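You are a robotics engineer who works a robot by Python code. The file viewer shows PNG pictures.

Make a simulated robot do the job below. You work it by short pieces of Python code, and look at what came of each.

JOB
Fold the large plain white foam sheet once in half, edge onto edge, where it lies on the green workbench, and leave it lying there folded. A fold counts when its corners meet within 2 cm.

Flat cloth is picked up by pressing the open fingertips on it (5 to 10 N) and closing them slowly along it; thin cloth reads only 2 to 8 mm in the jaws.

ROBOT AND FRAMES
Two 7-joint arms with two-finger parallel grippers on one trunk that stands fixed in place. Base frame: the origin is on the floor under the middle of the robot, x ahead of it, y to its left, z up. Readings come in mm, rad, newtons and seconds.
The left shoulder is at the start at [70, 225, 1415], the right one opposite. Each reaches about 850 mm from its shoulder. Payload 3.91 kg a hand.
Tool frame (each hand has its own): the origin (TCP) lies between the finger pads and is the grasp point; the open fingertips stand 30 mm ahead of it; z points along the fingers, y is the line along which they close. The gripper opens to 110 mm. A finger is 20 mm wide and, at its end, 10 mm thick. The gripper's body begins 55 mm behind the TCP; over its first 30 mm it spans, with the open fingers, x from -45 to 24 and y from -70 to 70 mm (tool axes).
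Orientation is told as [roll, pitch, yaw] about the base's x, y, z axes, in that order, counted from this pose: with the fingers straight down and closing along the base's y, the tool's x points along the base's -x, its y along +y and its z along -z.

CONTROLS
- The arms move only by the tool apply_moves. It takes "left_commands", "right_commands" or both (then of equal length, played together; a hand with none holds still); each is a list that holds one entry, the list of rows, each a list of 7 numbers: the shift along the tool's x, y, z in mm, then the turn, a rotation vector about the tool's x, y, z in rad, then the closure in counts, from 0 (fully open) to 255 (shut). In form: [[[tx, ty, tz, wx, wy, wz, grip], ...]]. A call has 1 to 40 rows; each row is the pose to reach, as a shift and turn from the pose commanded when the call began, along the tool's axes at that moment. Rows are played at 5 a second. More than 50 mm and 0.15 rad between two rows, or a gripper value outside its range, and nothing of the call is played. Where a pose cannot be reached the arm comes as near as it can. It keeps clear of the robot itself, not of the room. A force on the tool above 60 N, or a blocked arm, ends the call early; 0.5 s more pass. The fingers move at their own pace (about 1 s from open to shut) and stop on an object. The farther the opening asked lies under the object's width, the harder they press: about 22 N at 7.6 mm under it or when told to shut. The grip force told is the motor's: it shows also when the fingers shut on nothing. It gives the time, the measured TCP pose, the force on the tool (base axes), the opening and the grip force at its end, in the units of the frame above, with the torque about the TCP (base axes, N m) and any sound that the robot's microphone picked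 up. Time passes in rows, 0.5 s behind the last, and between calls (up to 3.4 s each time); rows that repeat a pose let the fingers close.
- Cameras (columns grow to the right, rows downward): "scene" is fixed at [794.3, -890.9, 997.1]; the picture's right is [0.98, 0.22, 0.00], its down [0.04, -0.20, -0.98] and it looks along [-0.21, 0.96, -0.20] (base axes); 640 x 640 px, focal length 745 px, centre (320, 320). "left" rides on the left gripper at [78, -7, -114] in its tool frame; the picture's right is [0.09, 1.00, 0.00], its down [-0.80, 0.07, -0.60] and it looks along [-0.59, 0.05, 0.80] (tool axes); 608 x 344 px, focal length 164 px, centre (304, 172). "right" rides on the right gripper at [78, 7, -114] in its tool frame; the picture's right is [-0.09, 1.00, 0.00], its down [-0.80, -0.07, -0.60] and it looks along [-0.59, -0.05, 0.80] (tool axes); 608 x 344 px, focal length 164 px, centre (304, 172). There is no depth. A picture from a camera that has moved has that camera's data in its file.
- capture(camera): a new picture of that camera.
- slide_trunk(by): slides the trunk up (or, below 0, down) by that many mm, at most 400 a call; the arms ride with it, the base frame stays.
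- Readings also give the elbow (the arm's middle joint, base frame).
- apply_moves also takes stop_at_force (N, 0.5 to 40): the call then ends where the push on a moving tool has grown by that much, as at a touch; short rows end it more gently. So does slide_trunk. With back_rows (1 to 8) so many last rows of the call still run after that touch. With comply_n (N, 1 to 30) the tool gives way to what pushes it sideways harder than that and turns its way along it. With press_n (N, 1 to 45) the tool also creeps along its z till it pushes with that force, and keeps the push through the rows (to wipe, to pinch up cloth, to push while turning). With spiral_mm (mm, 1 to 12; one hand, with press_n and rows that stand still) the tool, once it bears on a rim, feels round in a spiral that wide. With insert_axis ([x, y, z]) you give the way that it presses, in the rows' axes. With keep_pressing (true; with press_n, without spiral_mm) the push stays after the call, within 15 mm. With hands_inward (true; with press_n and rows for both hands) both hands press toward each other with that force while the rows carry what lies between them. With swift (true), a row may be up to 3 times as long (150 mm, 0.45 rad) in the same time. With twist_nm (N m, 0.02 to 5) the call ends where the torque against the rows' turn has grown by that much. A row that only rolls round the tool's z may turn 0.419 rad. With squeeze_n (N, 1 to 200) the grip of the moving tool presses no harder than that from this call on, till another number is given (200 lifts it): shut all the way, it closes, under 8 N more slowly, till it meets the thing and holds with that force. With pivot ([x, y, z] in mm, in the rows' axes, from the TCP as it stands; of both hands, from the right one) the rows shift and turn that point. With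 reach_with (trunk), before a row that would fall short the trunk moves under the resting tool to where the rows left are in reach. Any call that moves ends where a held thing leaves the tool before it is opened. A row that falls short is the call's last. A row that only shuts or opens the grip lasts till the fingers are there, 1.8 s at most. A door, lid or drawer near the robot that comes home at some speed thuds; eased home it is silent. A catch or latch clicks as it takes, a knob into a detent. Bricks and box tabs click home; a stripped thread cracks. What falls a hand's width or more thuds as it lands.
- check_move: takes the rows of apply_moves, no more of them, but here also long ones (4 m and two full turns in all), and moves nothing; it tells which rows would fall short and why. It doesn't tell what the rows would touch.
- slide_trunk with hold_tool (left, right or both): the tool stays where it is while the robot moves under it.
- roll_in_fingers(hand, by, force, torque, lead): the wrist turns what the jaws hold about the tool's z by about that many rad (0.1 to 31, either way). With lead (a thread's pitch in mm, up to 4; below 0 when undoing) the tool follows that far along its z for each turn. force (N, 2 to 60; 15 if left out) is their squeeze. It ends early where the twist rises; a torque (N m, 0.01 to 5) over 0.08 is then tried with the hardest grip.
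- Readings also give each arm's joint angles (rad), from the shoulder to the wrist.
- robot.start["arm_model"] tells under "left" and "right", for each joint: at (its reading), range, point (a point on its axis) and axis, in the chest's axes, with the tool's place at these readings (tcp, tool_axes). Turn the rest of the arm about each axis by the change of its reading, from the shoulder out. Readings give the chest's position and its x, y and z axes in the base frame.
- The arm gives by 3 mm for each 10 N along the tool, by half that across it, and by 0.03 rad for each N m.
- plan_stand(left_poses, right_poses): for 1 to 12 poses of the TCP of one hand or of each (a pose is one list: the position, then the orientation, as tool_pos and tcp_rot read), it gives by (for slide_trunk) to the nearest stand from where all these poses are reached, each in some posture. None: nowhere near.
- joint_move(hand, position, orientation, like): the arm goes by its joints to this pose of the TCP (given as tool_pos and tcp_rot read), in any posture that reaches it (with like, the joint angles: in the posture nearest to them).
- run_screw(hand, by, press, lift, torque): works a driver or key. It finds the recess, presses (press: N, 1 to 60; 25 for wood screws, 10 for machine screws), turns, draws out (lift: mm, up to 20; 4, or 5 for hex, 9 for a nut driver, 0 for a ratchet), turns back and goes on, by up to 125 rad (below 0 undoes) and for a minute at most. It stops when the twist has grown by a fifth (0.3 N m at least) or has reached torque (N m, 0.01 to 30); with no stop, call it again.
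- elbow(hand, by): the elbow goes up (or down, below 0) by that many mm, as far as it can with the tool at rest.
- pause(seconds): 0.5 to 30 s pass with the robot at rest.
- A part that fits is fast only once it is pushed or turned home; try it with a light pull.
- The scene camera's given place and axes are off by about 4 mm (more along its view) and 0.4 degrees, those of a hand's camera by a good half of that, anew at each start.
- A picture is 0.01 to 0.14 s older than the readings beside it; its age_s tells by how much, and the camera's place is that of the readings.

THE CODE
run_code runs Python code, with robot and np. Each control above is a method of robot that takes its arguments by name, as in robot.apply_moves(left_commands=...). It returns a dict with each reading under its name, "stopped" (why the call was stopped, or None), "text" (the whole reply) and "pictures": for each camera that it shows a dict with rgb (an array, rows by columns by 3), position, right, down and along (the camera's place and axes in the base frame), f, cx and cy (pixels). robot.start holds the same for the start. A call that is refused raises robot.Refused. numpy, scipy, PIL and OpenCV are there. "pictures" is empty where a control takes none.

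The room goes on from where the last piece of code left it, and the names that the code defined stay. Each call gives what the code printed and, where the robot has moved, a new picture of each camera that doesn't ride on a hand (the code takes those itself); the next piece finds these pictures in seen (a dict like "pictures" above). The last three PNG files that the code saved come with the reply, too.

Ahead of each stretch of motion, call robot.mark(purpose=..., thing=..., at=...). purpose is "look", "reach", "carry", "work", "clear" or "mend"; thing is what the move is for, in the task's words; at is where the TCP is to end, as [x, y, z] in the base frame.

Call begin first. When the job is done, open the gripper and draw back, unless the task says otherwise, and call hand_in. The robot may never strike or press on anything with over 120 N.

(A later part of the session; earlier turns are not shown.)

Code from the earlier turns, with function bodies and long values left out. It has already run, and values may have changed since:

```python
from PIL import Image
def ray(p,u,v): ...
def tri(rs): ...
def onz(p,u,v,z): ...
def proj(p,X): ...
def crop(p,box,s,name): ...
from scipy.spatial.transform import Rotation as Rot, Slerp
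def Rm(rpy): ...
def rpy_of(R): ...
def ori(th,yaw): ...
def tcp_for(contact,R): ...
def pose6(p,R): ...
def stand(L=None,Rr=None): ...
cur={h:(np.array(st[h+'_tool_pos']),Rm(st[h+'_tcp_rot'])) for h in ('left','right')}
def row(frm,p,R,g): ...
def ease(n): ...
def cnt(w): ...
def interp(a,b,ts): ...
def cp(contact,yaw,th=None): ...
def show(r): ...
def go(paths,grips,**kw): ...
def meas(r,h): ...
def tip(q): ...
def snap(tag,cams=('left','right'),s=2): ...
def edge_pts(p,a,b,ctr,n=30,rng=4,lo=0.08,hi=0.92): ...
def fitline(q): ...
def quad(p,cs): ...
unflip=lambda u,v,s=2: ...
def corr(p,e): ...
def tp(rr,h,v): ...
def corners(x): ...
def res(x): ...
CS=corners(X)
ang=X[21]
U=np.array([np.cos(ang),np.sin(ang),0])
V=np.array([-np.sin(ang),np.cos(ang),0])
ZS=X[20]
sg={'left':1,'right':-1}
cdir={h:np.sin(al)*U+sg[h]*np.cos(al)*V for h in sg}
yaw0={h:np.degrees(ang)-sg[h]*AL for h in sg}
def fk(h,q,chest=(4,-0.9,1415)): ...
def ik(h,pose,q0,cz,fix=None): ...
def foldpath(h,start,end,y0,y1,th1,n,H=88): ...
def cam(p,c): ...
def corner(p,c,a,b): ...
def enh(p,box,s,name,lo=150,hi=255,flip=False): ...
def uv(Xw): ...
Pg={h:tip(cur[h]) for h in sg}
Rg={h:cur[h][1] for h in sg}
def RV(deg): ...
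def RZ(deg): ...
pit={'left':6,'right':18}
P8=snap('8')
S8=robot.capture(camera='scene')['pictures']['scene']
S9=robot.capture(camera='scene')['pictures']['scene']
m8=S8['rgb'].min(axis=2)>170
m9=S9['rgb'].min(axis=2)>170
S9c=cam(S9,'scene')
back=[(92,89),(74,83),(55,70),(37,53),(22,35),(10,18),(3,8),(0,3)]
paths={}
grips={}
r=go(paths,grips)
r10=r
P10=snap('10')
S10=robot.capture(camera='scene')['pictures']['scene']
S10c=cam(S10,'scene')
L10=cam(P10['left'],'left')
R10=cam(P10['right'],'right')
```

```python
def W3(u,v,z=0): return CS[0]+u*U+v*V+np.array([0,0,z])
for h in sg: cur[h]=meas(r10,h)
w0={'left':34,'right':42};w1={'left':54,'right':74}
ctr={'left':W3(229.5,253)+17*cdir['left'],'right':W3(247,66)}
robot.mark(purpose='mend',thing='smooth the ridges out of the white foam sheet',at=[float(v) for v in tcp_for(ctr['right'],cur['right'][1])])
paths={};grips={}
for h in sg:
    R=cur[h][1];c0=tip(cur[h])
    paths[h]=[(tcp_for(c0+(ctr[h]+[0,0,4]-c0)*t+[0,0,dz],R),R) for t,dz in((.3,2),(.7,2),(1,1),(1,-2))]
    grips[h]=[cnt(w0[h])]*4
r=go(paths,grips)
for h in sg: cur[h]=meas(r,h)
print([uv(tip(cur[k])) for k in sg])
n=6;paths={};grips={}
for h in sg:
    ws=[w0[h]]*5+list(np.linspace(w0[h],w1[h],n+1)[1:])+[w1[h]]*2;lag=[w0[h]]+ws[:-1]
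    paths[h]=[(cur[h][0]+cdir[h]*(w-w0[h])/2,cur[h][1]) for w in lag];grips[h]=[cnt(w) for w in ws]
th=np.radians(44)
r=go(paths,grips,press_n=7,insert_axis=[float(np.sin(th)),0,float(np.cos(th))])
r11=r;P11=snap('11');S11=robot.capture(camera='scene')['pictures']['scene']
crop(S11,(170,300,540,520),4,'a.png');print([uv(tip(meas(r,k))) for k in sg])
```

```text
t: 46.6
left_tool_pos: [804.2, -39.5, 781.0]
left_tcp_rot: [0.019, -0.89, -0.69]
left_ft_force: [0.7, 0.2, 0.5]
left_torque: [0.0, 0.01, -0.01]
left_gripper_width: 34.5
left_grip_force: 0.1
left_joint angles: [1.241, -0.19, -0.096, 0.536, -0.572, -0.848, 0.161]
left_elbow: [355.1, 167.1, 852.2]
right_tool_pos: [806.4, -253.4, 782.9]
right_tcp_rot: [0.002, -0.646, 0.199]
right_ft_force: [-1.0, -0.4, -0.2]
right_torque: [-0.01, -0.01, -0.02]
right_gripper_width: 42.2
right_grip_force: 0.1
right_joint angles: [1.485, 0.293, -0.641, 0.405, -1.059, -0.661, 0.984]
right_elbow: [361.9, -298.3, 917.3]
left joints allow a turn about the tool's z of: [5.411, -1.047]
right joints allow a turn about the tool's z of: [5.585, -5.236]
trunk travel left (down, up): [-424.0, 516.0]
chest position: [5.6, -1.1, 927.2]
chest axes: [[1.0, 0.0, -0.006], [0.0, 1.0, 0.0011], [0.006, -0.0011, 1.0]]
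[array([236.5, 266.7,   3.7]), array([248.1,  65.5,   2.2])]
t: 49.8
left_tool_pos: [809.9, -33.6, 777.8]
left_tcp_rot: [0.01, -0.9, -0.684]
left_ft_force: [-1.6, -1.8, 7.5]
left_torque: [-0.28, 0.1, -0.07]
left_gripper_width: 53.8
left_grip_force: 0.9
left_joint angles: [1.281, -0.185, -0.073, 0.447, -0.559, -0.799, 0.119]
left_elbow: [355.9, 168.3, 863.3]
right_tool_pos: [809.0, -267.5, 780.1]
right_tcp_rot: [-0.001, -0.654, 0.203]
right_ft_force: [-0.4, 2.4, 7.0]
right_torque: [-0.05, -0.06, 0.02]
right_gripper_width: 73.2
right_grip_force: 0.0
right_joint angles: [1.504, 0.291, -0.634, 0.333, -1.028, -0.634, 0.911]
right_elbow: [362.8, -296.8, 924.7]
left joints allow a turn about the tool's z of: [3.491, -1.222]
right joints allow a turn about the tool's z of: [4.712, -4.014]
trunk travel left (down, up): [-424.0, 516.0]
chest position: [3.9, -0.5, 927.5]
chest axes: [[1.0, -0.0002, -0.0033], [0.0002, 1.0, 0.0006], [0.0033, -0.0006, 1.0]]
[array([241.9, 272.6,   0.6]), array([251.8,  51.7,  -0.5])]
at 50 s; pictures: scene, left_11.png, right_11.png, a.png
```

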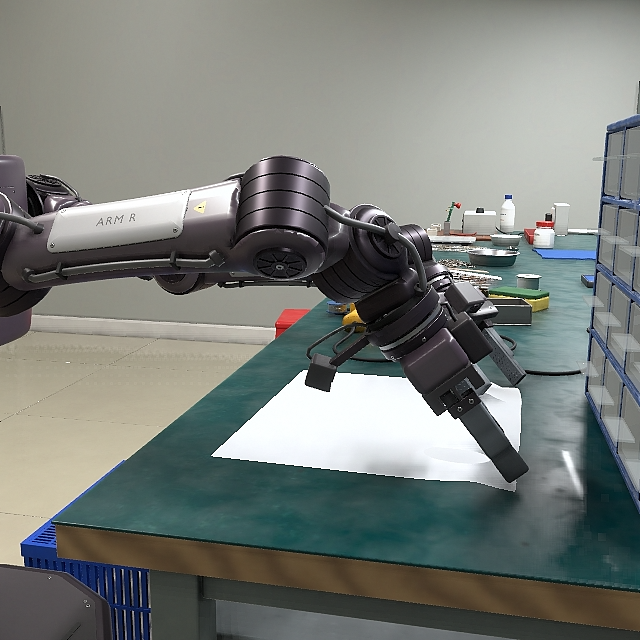

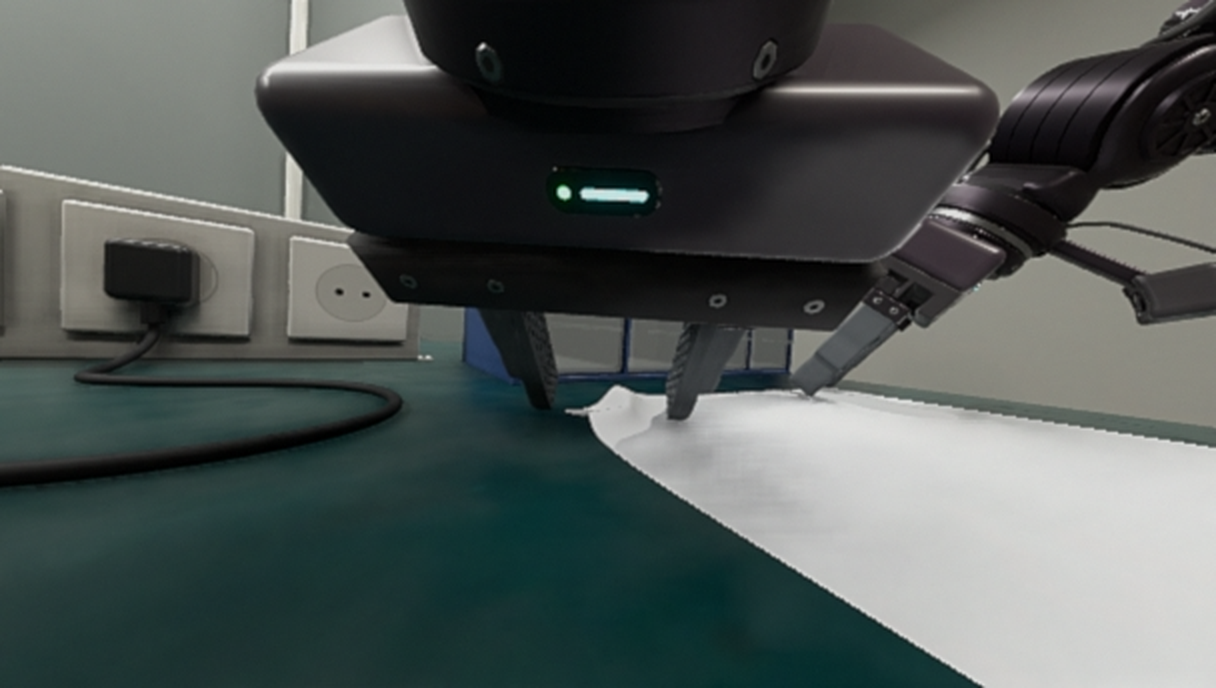

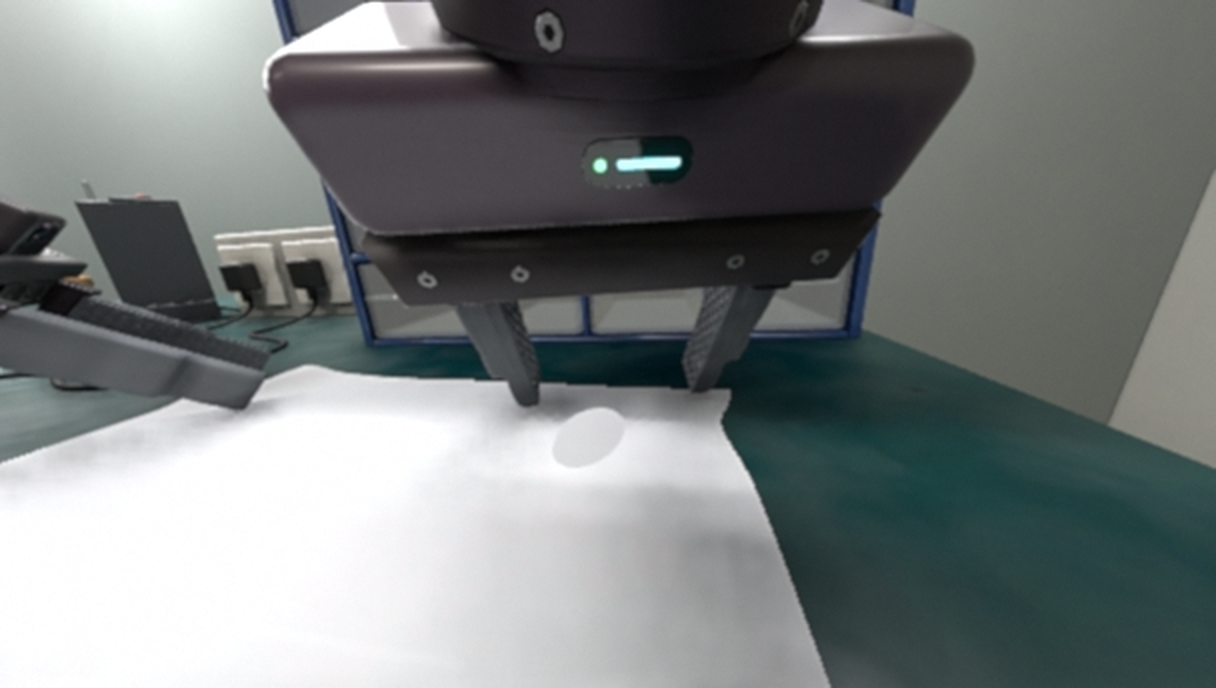

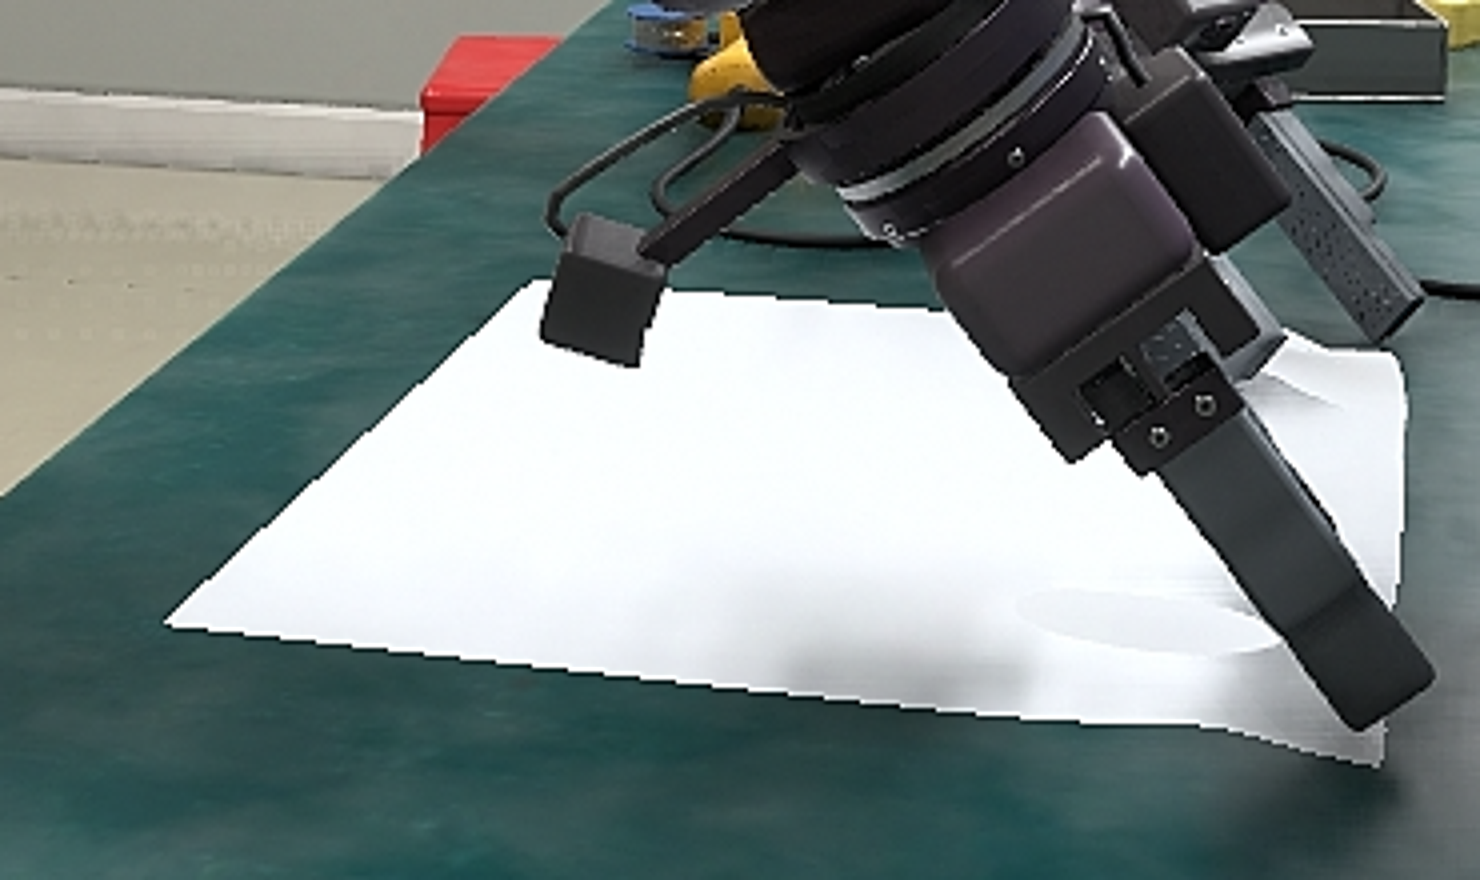

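```python
h='left';cur[h]=meas(r11,h);R=ori(50,yaw0[h]);inner=tip(cur[h])-27*cdir[h];inner[2]=ZS
wa,wb=25,50
robot.mark(purpose='mend',thing='smooth the ridge out of the far left corner of the foam sheet',at=[float(v) for v in tcp_for(inner+wb/2*cdir[h],R)])
steps=[(54,8,54),(48,17,40),(36,19,wa),(wa,17,wa),(wa,10,wa),(wa,5,wa)]
path=[(tcp_for(inner+wc/2*cdir[h]+[0,0,z],R),R) for wc,z,w in steps]
r=go({h:path},{h:[cnt(s[2]) for s in steps]})
cur[h]=meas(r,h);print(uv(tip(cur[h])))
Pa=snap('12a',('left',))
ws=[wa]*5+list(np.linspace(wa,wb,8)[1:])+[wb]*2;lag=[wa]+ws[:-1]
path=[(cur[h][0]+cdir[h]*(w-wa)/2,cur[h][1]) for w in lag]
r=go({h:path},{h:[cnt(w) for w in ws]},press_n=9,insert_axis=[float(v) for v in R.T@np.array([0,0,-1.])])
r12=r;P12=snap('12',('left',))
```

```text
t: 52.1
left_tool_pos: [802.7, -42.1, 777.6]
left_tcp_rot: [0.014, -0.865, -0.681]
left_ft_force: [-0.9, -0.6, 1.5]
left_torque: [-0.06, 0.01, -0.01]
left_gripper_width: 24.4
left_grip_force: 0.0
left_joint angles: [1.269, -0.201, -0.099, 0.485, -0.555, -0.852, 0.155]
left_elbow: [358.0, 162.0, 859.3]
right_tool_pos: [809.5, -267.6, 780.1]
right_tcp_rot: [-0.001, -0.655, 0.202]
right_ft_force: [-1.9, 0.9, 7.2]
right_torque: [-0.05, -0.06, -0.04]
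right_gripper_width: 73.3
right_grip_force: 0.1
right_joint angles: [1.503, 0.293, -0.634, 0.339, -1.031, -0.635, 0.916]
right_elbow: [362.8, -296.8, 924.7]
left joints allow a turn about the tool's z of: [3.491, -1.047]
trunk travel left (down, up): [-424.0, 516.0]
chest position: [5.2, 0.4, 927.3]
chest axes: [[1.0, 0.0, -0.0045], [0.0, 1.0, 0.0005], [0.0045, -0.0005, 1.0]]
[234.6 264.4  -0.2]
t: 55.5
left_tool_pos: [810.1, -33.9, 778.0]
left_tcp_rot: [-0.001, -0.869, -0.677]
left_ft_force: [-1.7, -0.8, 9.8]
left_torque: [-0.27, 0.08, -0.02]
left_gripper_width: 50.1
left_grip_force: 0.7
left_joint angles: [1.34, -0.195, -0.056, 0.351, -0.536, -0.801, 0.093]
left_elbow: [361.0, 167.8, 880.0]
right_tool_pos: [809.3, -267.7, 780.1]
right_tcp_rot: [0.0, -0.654, 0.203]
right_ft_force: [0.3, 2.0, 6.2]
right_torque: [-0.05, -0.1, 0.01]
right_gripper_width: 73.5
right_grip_force: 0.1
right_joint angles: [1.503, 0.291, -0.634, 0.333, -1.026, -0.634, 0.911]
right_elbow: [362.8, -296.8, 924.7]
left joints allow a turn about the tool's z of: [3.142, -1.396]
trunk travel left (down, up): [-424.0, 516.0]
chest position: [2.0, -0.4, 927.8]
chest axes: [[1.0, 0.0, -0.0034], [0.0, 1.0, 0.0006], [0.0034, -0.0006, 1.0]]
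at 56 s; pictures: scene, left_12a.png, left_12.png
```

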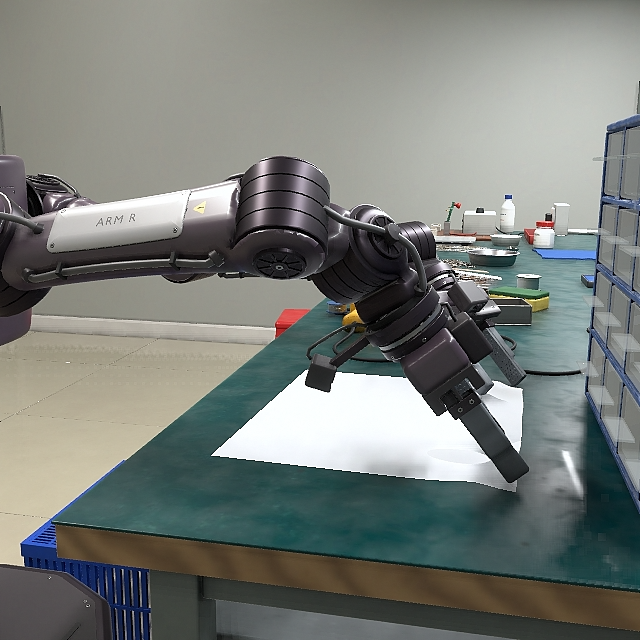

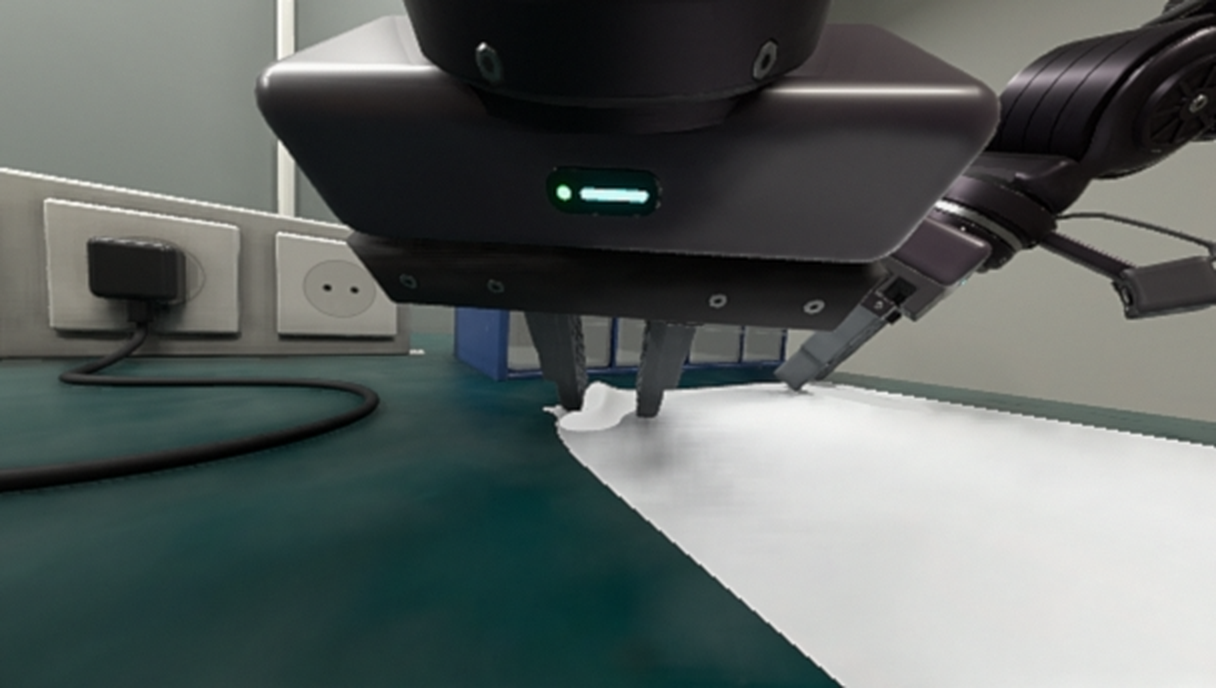

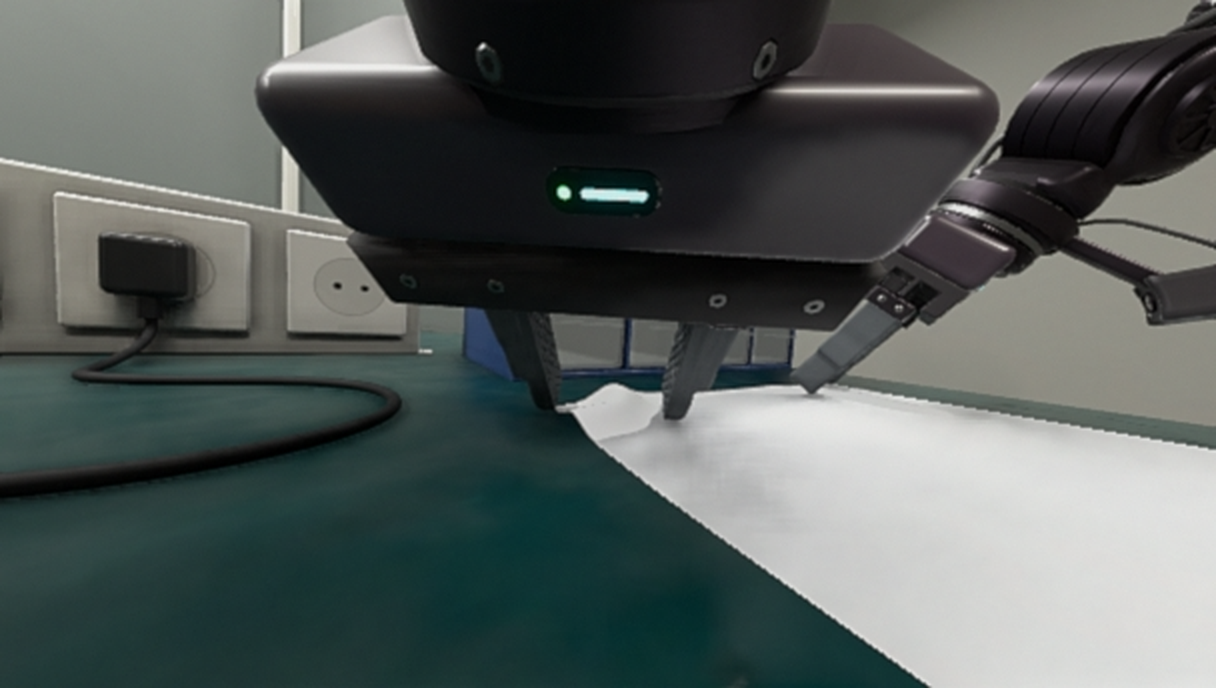

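```python
from scipy.optimize import minimize
def strip(lg,path,L=270,N=45,kphi=0.3,phis=None):
    ds=L/N;th=np.zeros(N);out=[];B=lg**3
    for k,(ex,ez) in enumerate(path):
        phi=phis[k]
        def E(t):
            z=np.cumsum(np.sin(t))*ds;x=np.sum(np.cos(t))*ds;d=np.diff(t);neg=np.minimum(z,0)
            kk=kphi*B/60
            e=B/(2*ds)*d@d+ds*z.sum()+200*neg@neg+200*((x-ex)**2+(z[-1]-ez)**2)+kk/2*(t[-1]-phi)**2
            gz=ds+400*neg;gz[-1]+=400*(z[-1]-ez)
            g=np.cumsum(gz[::-1])[::-1]*np.cos(t)*ds-400*(x-ex)*np.sin(t)*ds
            g[1:]+=B/ds*d;g[:-1]-=B/ds*d;g[-1]+=kk*(t[-1]-phi)
            return e/1e4,g/1e4
        s=minimize(E,th+np.linspace(0,.05,N),jac=True,method='L-BFGS-B',options=dict(maxiter=20000,maxfun=40000,ftol=1e-14,gtol=1e-8));th=s.x
        z=np.cumsum(np.sin(th))*ds;x=np.cumsum(np.cos(th))*ds
        Fx=-400*(x[-1]-ex);Nn=-400*np.minimum(z,0).sum()
        out.append((ex,ez,round(Fx/max(Nn,1e-3),2),round(Nn),round(np.degrees(th[-1])),round(x.max()),round(z.max())))
    return out
for lg in (35,50,65):
  for name,path in dict(high=[(265,30),(245,80),(215,125),(180,155),(140,165),(100,150),(65,115),(40,70),(28,35),(25,15)],
                     mid=[(265,30),(245,75),(215,110),(180,128),(140,130),(100,115),(65,85),(40,55),(28,30),(25,15)]).items():
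    phis=np.radians([60,70,80,90,100,115,128,135,138,138])
    print(lg,name,[(o[2],o[4],o[5]) for o in strip(lg,path,phis=phis)])
```

```text
35 high [(np.float64(1.08), 29, 265), (np.float64(1.51), 49, 245), (np.float64(1.51), 63, 215), (np.float64(0.76), 75, 180), (np.float64(0.05), 89, 140), (np.float64(-0.18), 105, 131), (np.float64(-0.18), 124, 138), (np.float64(-0.11), 146, 141), (np.float64(-0.06), 162, 139), (np.float64(-0.02), 171, 137)]
35 mid [(np.float64(1.08), 29, 265), (np.float64(0.97), 51, 245), (np.float64(0.5), 69, 215), (np.float64(0.08), 85, 180), (np.float64(-0.13), 102, 156), (np.float64(-0.17), 121, 152), (np.float64(-0.14), 140, 149), (np.float64(-0.09), 154, 143), (np.float64(-0.05), 164, 139), (np.float64(-0.02), 171, 137)]
50 high [(np.float64(0.89), 29, 265), (np.float64(1.31), 49, 245), (np.float64(1.25), 63, 215), (np.float64(0.55), 77, 180), (np.float64(-0.06), 93, 141), (np.float64(-0.24), 114, 135), (np.float64(-0.22), 141, 139), (np.float64(-0.13), 170, 139), (np.float64(-0.06), 190, 135), (np.float64(-0.02), 202, 132)]
50 mid [(np.float64(0.89), 29, 265), (np.float64(0.77), 51, 245), (np.float64(0.33), 70, 215), (np.float64(-0.04), 88, 180), (np.float64(-0.2), 109, 160), (np.float64(-0.22), 133, 153), (np.float64(-0.16), 159, 148), (np.float64(-0.1), 179, 140), (np.float64(-0.05), 193, 134), (np.float64(-0.02), 202, 132)]
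65 high [(np.float64(0.62), 29, 265), (np.float64(0.98), 49, 245), (np.float64(0.87), 64, 215), (np.float64(0.28), 78, 180), (np.float64(-0.19), 96, 144), (np.float64(-0.3), 120, 137), (np.float64(-0.23), 149, 138), (np.float64(-0.11), 180, 137), (np.float64(-0.01), 202, 131), (np.float64(0.04), 214, 127)]
65 mid [(np.float64(0.62), 29, 265), (np.float64(0.48), 51, 245), (np.float64(0.09), 71, 215), (np.float64(-0.19), 90, 180), (np.float64(-0.28), 113, 161), (np.float64(-0.25), 140, 153), (np.float64(-0.15), 168, 147), (np.float64(-0.07), 189, 138), (np.float64(0.0), 205, 131), (np.float64(0.04), 214, 127)]
at 56 s; pictures: none, as the robot has not moved
```

```python
# gripper body outline from the left camera
Lc=cam(P12['left'],'left');q=meas(r12,'left')
for n,(a,b) in dict(railfront=((392,303),(835,332)),railrear=((347,240),(887,268)),housefront=((350,232),(892,258)),houserear=((257,95),(998,110))).items():
    for xx in (20,24):
        o=[]
        for pp in (a,b):
            oo,d=ray(Lc,*unflip(*pp));oo=q[1].T@(oo-q[0]);d=q[1].T@d;o.append((oo+d*(xx-oo[0])/d[0]).round())
        print(n,xx,o)
def RU(deg): return Rot.from_rotvec(U*np.radians(deg)).as_matrix()
for h in sg: cur[h]=meas(r12,h)
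def arc(u0,v0,vend,th,rho,zend=18):
    Rb=ori(th,np.degrees(ang))
    rel=[(0,5,0),(1,14,0),(4,26,0),(10,40,1),(19,55,3),(31,70,6),(46,84,10),(63,95,15),(81,102,21),(100,104,27),(118,99,33),(134,88,39),(148,73,44),(159,56,48),(167,39,51),(172,zend+8,54),(174,zend,55)]
    k=(v0-vend)/174
    return [(tcp_for(W3(u0,v0-b*k,z),RU(a*rho/55)@Rb),RU(a*rho/55)@Rb) for b,z,a in rel]
for dz in (40,90,140):
  for th in (12,18,24):
    Rb=ori(th,np.degrees(ang));dn=np.array([0,0,-dz])
    p0=(tcp_for(W3(134,255,15),Rb),Rb)
    seq=interp(cur['right'],(p0[0]+dn,p0[1]),ease(6))+[(tcp_for(W3(134,255,-3),Rb)+dn,Rb)]+[(p+dn,R) for p,R in arc(134,232,58,th,55)]
    Ls=cp(np.array([540,120,870])+dn,-30)
    sl=interp(cur['left'],Ls,ease(4));sl+= [Ls]*(len(seq)-4)
    rr=robot.check_move(right_commands=[[row(cur['right'],*q,162) for q in seq]],left_commands=[[row(cur['left'],*q,162) for q in sl]]);print(dz,th,rr['text'][:230])
```

```text
railfront 20 [array([ 20.,  60., -49.]), array([ 20., -56., -49.])]
railfront 24 [array([ 24.,  56., -53.]), array([ 24., -53., -54.])]
railrear 20 [array([ 20.,  59., -69.]), array([ 20., -55., -69.])]
railrear 24 [array([ 24.,  55., -72.]), array([ 24., -52., -73.])]
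housefront 20 [array([ 20.,  57., -71.]), array([ 20., -55., -72.])]
housefront 24 [array([ 24.,  53., -74.]), array([ 24., -51., -75.])]
houserear 20 [array([ 20.,  56., -96.]), array([ 20., -52., -97.])]
houserear 24 [array([ 24.,  52., -97.]), array([ 24., -49., -98.])]
40 12 every row is in reach
40 18 right hand would fall short: row 17, 18, 19, 20, 21, 22, 23, 24 (row 17: the arm would meet the robot's body; short by 7.0 mm and 0.035 rad; another posture of the arm reaches the last pose; with reach_with the robot looks for a p
40 24 right hand would fall short: row 17, 18, 19, 20, 21, 22, 23, 24 (row 17: the arm would meet the robot's body; short by 4.0 mm and 0.017 rad; another posture of the arm reaches the last pose; with reach_with the robot looks for a p
90 12 every row is in reach
90 18 every row is in reach
90 24 right hand would fall short: row 19, 20, 21, 22, 23, 24 (row 19: the arm would meet the robot's body; short by 19.0 mm and 0.087 rad; another posture of the arm reaches the last pose; with reach_with the robot looks for a place fr
140 12 every row is in reach
140 18 every row is in reach
140 24 every row is in reach
at 56 s; pictures: scene
```

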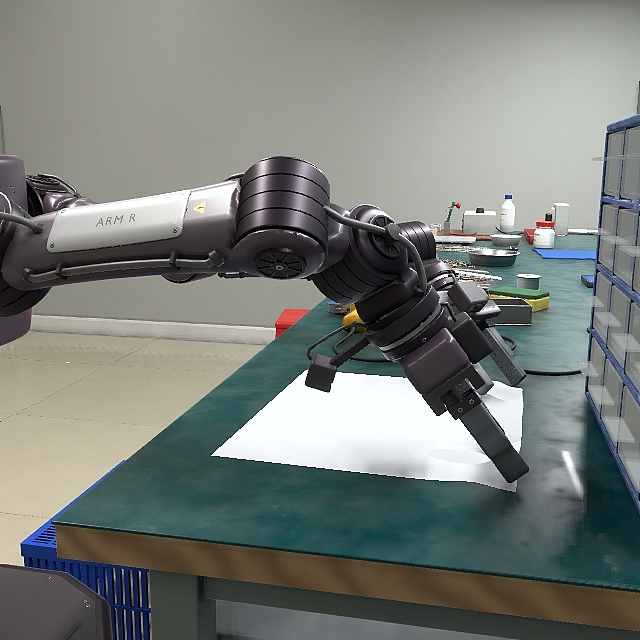

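```python
TH2=12;Rb=ori(TH2,np.degrees(ang));W2_=55
robot.mark(purpose='reach',thing='middle of the left edge of the white foam sheet',at=[float(v) for v in tcp_for(W3(136,253,0),Rb)])
r=robot.slide_trunk(by=110);print(r['text'])
for h in sg: cur[h]=meas(r,h)
S13=robot.capture(camera='scene')['pictures']['scene'];P13=snap('13',())
P13={c:robot.capture(camera=c)['pictures'][c] for c in sg}
crop(S13,(170,300,540,520),4,'a.png')
for c in sg:
    Image.fromarray(np.ascontiguousarray(P13[c]['rgb'][::-1,::-1])).resize((1216,688),Image.LANCZOS).save(f'{c}_13.png')
```

```text
t: 57.7
left_tool_pos: [813.2, -35.2, 880.3]
left_tcp_rot: [0.009, -0.858, -0.68]
left_ft_force: [-0.5, 0.7, 0.1]
left_torque: [0.0, 0.0, 0.01]
left_gripper_width: 50.2
left_grip_force: 0.0
left_joint angles: [1.323, -0.201, -0.052, 0.367, -0.518, -0.817, 0.072]
left_elbow: [358.6, 163.7, 984.3]
right_tool_pos: [809.0, -269.5, 883.2]
right_tcp_rot: [0.001, -0.644, 0.201]
right_ft_force: [0.6, -0.1, -0.7]
right_torque: [0.02, 0.01, 0.02]
right_gripper_width: 73.9
right_grip_force: 0.0
right_joint angles: [1.501, 0.297, -0.658, 0.337, -1.037, -0.618, 0.932]
right_elbow: [362.6, -301.3, 1035.1]
trunk travel left (down, up): [-534.0, 406.0]
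chest position: [6.7, -1.5, 1038.1]
chest axes: [[1.0, 0.0, -0.0064], [0.0, 1.0, 0.0013], [0.0064, -0.0013, 1.0]]
at 58 s; pictures: scene, a.png, left_13.png, right_13.png
```

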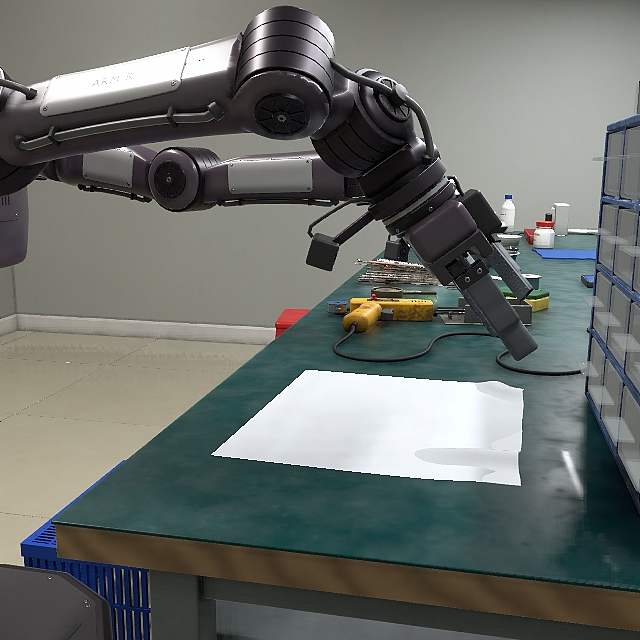

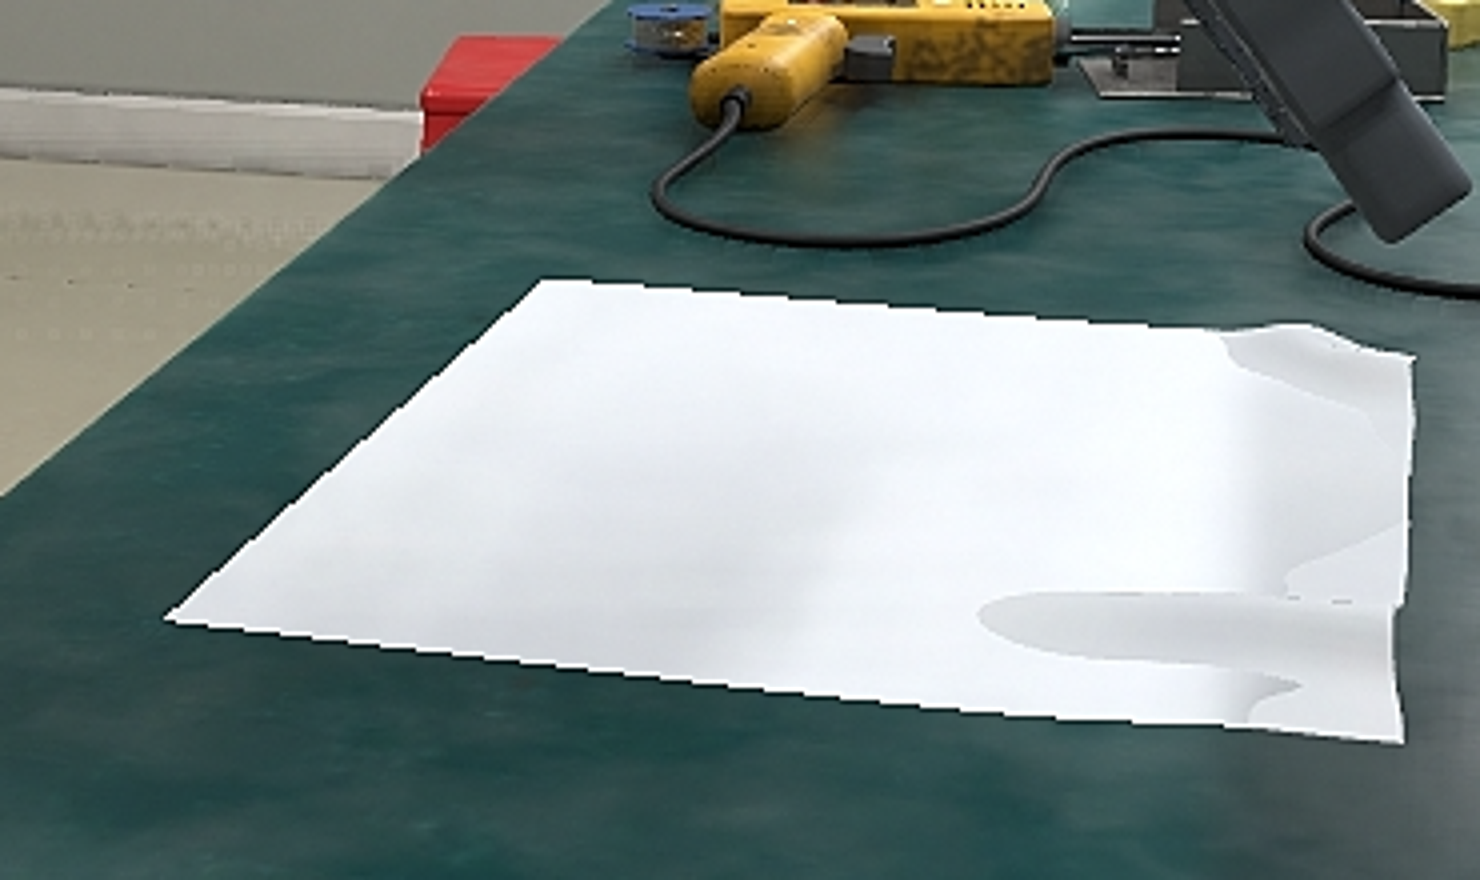

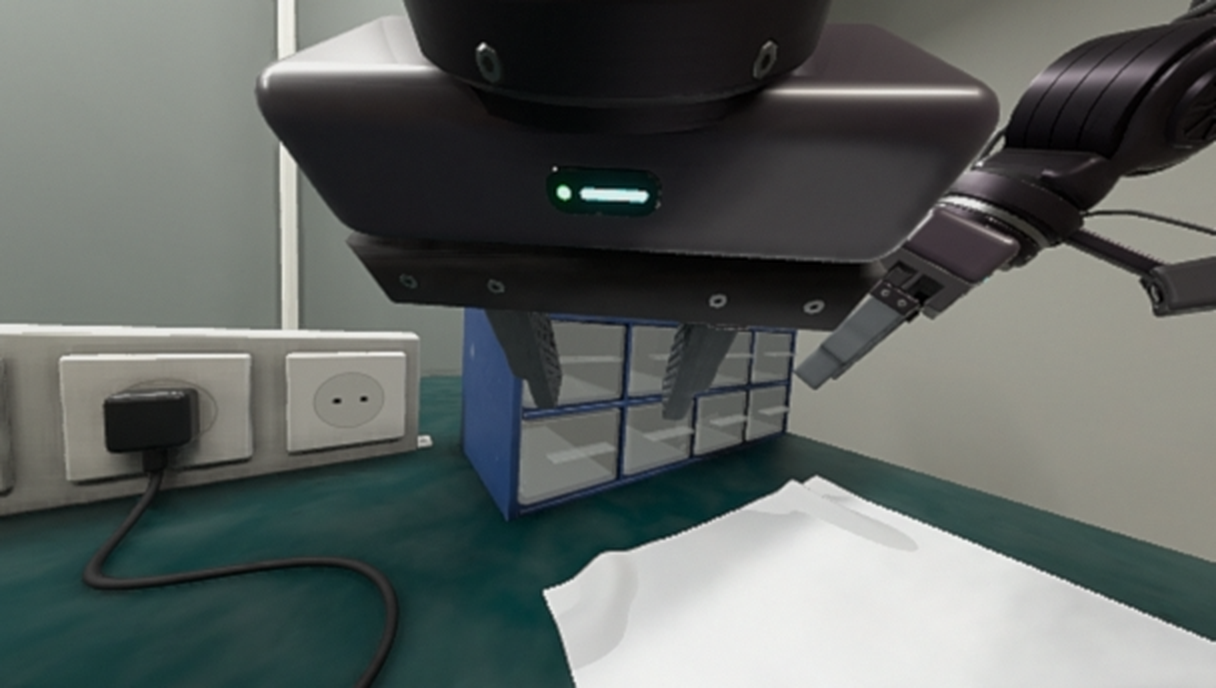

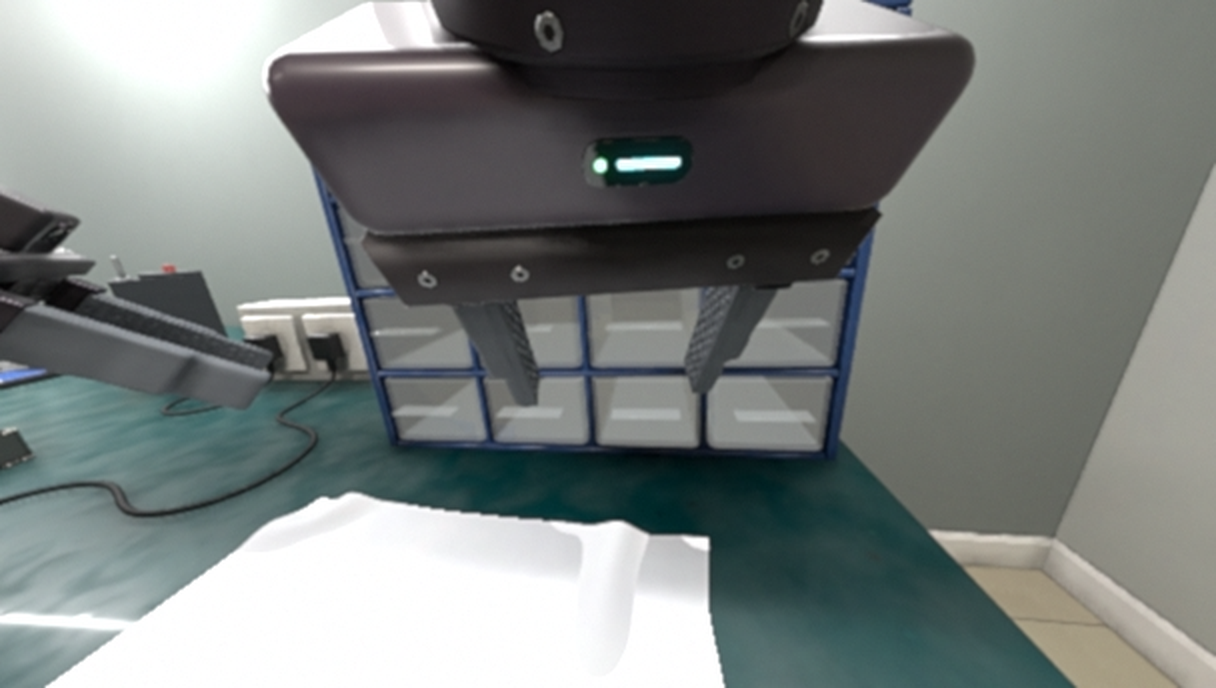

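```python
S13c=cam(S13,'scene');L13=cam(P13['left'],'left');R13=cam(P13['right'],'right')
sp=lambda a,b:(170+a/4,300+b/4)
print('A',uv(onz(S13c,*sp(162,619),ZS)),'B',uv(onz(S13c,*sp(541,279),ZS)),'BCmid',uv(onz(S13c,*sp(950,309),ZS)))
print('C',uv(tri([ray(S13c,*sp(1418,356)),ray(L13,*unflip(542,592))])[0]),'D',uv(tri([ray(S13c,*sp(1404,744)),ray(R13,*unflip(711,537)),ray(L13,*unflip(817,475))])[0]))
print('edge',uv(onz(R13,*unflip(150,608),ZS)),uv(onz(R13,*unflip(60,676),ZS)))
vE=297
pinR=W3(134,vE-13-W2_/2)
n=14;ts=ease(n)
Ls=cp([545,120,880],-30)
pl=interp(cur['left'],Ls,list(ease(10))+[1]*4)
end=(tcp_for(pinR+[0,0,7],Rb),Rb)
pr=interp(cur['right'],end,[0.01,0.03]+list(0.03+0.97*ease(12)))
z0=cur['right'][0][2]
pr=[(p+np.array([0,0,22*np.sin(np.pi*t)]),R) for (p,R),t in zip(pr,[0.01,0.03]+list(0.03+0.97*ease(12)))]
chk=robot.check_move(left_commands=[[row(cur['left'],*q,0) for q in pl]],right_commands=[[row(cur['right'],*q,0) for q in pr]])['text'];print(chk)
if chk.startswith('every'):
    r=go({'left':pl,'right':pr},{'left':[cnt(50)]*n,'right':[cnt(W2_)]*n})
    r14=r;P14=snap('14');print(uv(tip(meas(r,'right'))))
```

```text
A [ 3.5 -2.4  0. ] B [ -0.1 295.3   0. ] BCmid [129.4 300.1   0. ]
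C [268.7 292.2   0.5] D [271.7   2.2   3.7]
edge [186.3 300.3   0. ] [157.3 296.7   0. ]
every row is in reach
t: 62.2
left_tool_pos: [525.0, 131.4, 908.3]
left_tcp_rot: [-0.002, -0.874, -0.523]
left_ft_force: [0.0, 0.2, 1.0]
left_torque: [-0.01, 0.02, 0.01]
left_gripper_width: 50.2
left_grip_force: 0.1
left_joint angles: [0.822, 0.799, -0.449, 2.159, -1.429, -0.552, 1.859]
left_elbow: [240.5, 436.0, 902.4]
right_tool_pos: [715.8, -55.7, 790.3]
right_tcp_rot: [-0.003, -0.211, -0.069]
right_ft_force: [0.8, 0.7, -0.4]
right_torque: [-0.03, 0.03, -0.01]
right_gripper_width: 54.8
right_grip_force: 0.1
right_joint angles: [1.375, -0.141, -0.323, 0.26, -0.981, -1.299, 1.288]
right_elbow: [366.1, -173.8, 998.7]
left joints allow a turn about the tool's z of: [4.887, -1.047]
right joints allow a turn about the tool's z of: [3.316, -4.189]
trunk travel left (down, up): [-534.0, 406.0]
chest position: [5.4, 0.6, 1037.0]
chest axes: [[1.0, 0.0, -0.0049], [0.0, 1.0, -0.0009], [0.0049, 0.0009, 1.0]]
[131.7 254.2   8.2]
at 62 s; pictures: scene, left_14.png, right_14.png
```

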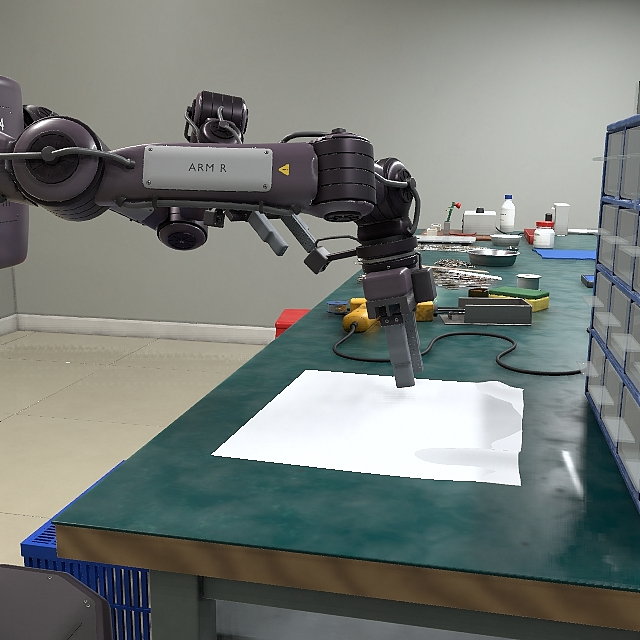

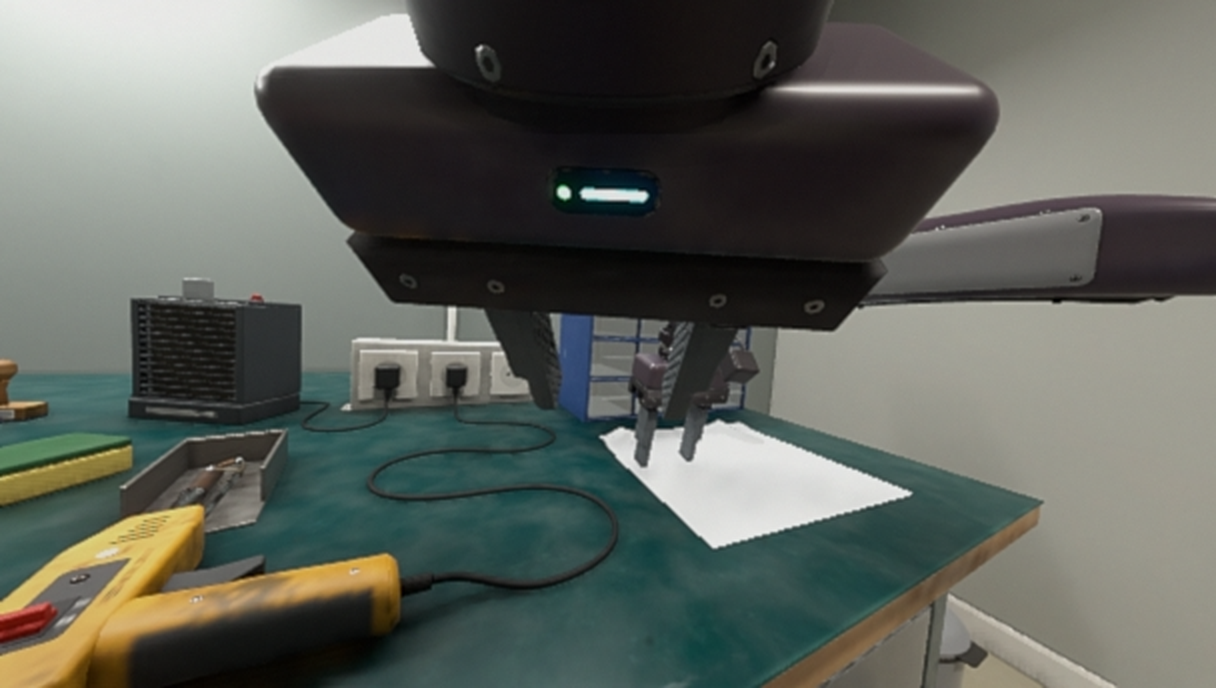

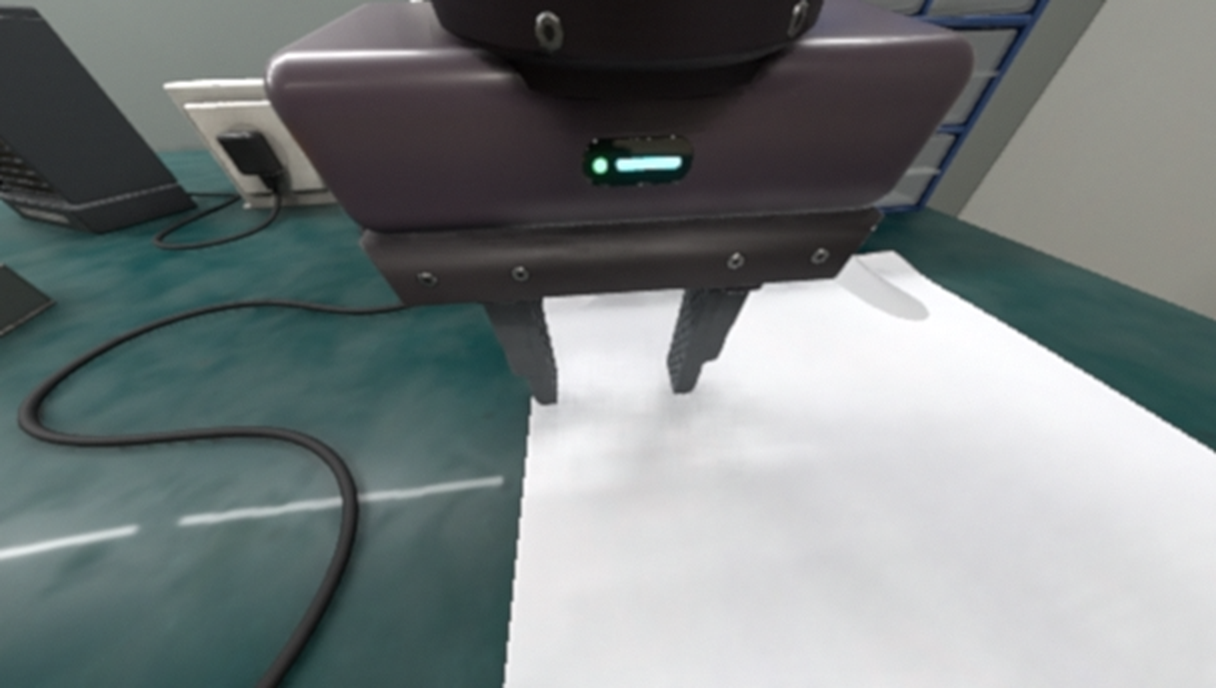

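```python
h='right';cur[h]=meas(r14,h)
robot.mark(purpose='work',thing='pinch up the left edge of the white foam sheet',at=[float(v) for v in cur[h][0]-25*V-[0,0,8]])
ws=[W2_]*6+list(np.linspace(W2_,0,16)[1:])+[0]*3
lag=[W2_]+ws[:-1]
path=[(cur[h][0]-V*(W2_-max(w,4))/2+1.5*U,cur[h][1]) for w in lag]
r=go({h:path},{h:[cnt(w) for w in ws]},press_n=9,insert_axis=[float(v) for v in cur[h][1].T@np.array([0,0,-1.])])
r15=r;P15=snap('15');S15=robot.capture(camera='scene')['pictures']['scene']
crop(S15,(170,300,540,520),4,'a.png');print(uv(tip(meas(r,'right'))))
```

```text
t: 67.6
left_tool_pos: [524.3, 133.1, 908.1]
left_tcp_rot: [-0.002, -0.874, -0.523]
left_ft_force: [0.5, -0.2, 0.3]
left_mean force: [-0.21, -0.23, -0.18]
left_torque: [-0.01, 0.01, 0.01]
left_gripper_width: 50.2
left_grip_force: 0.1
left_joint angles: [0.822, 0.798, -0.45, 2.157, -1.431, -0.552, 1.859]
left_elbow: [240.5, 436.0, 902.4]
right_tool_pos: [716.6, -76.9, 782.4]
right_tcp_rot: [0.007, -0.213, -0.062]
right_ft_force: [0.5, 3.1, 10.1]
right_mean force: [0.29, 3.09, 8.98]
right_torque: [0.08, -0.01, -0.01]
right_gripper_width: 4.1
right_grip_force: 3.7
right_joint angles: [1.346, -0.089, -0.332, 0.298, -1.038, -1.272, 1.306]
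right_elbow: [364.3, -194.6, 989.6]
right joints allow a turn about the tool's z of: [3.665, -4.189]
trunk travel left (down, up): [-534.0, 406.0]
chest position: [2.6, 1.3, 1036.1]
chest axes: [[1.0, 0.0, -0.0035], [0.0, 1.0, -0.0016], [0.0035, 0.0016, 1.0]]
[133.9 233.4   0.3]
at 68 s; pictures: scene, left_15.png, right_15.png, a.png
```

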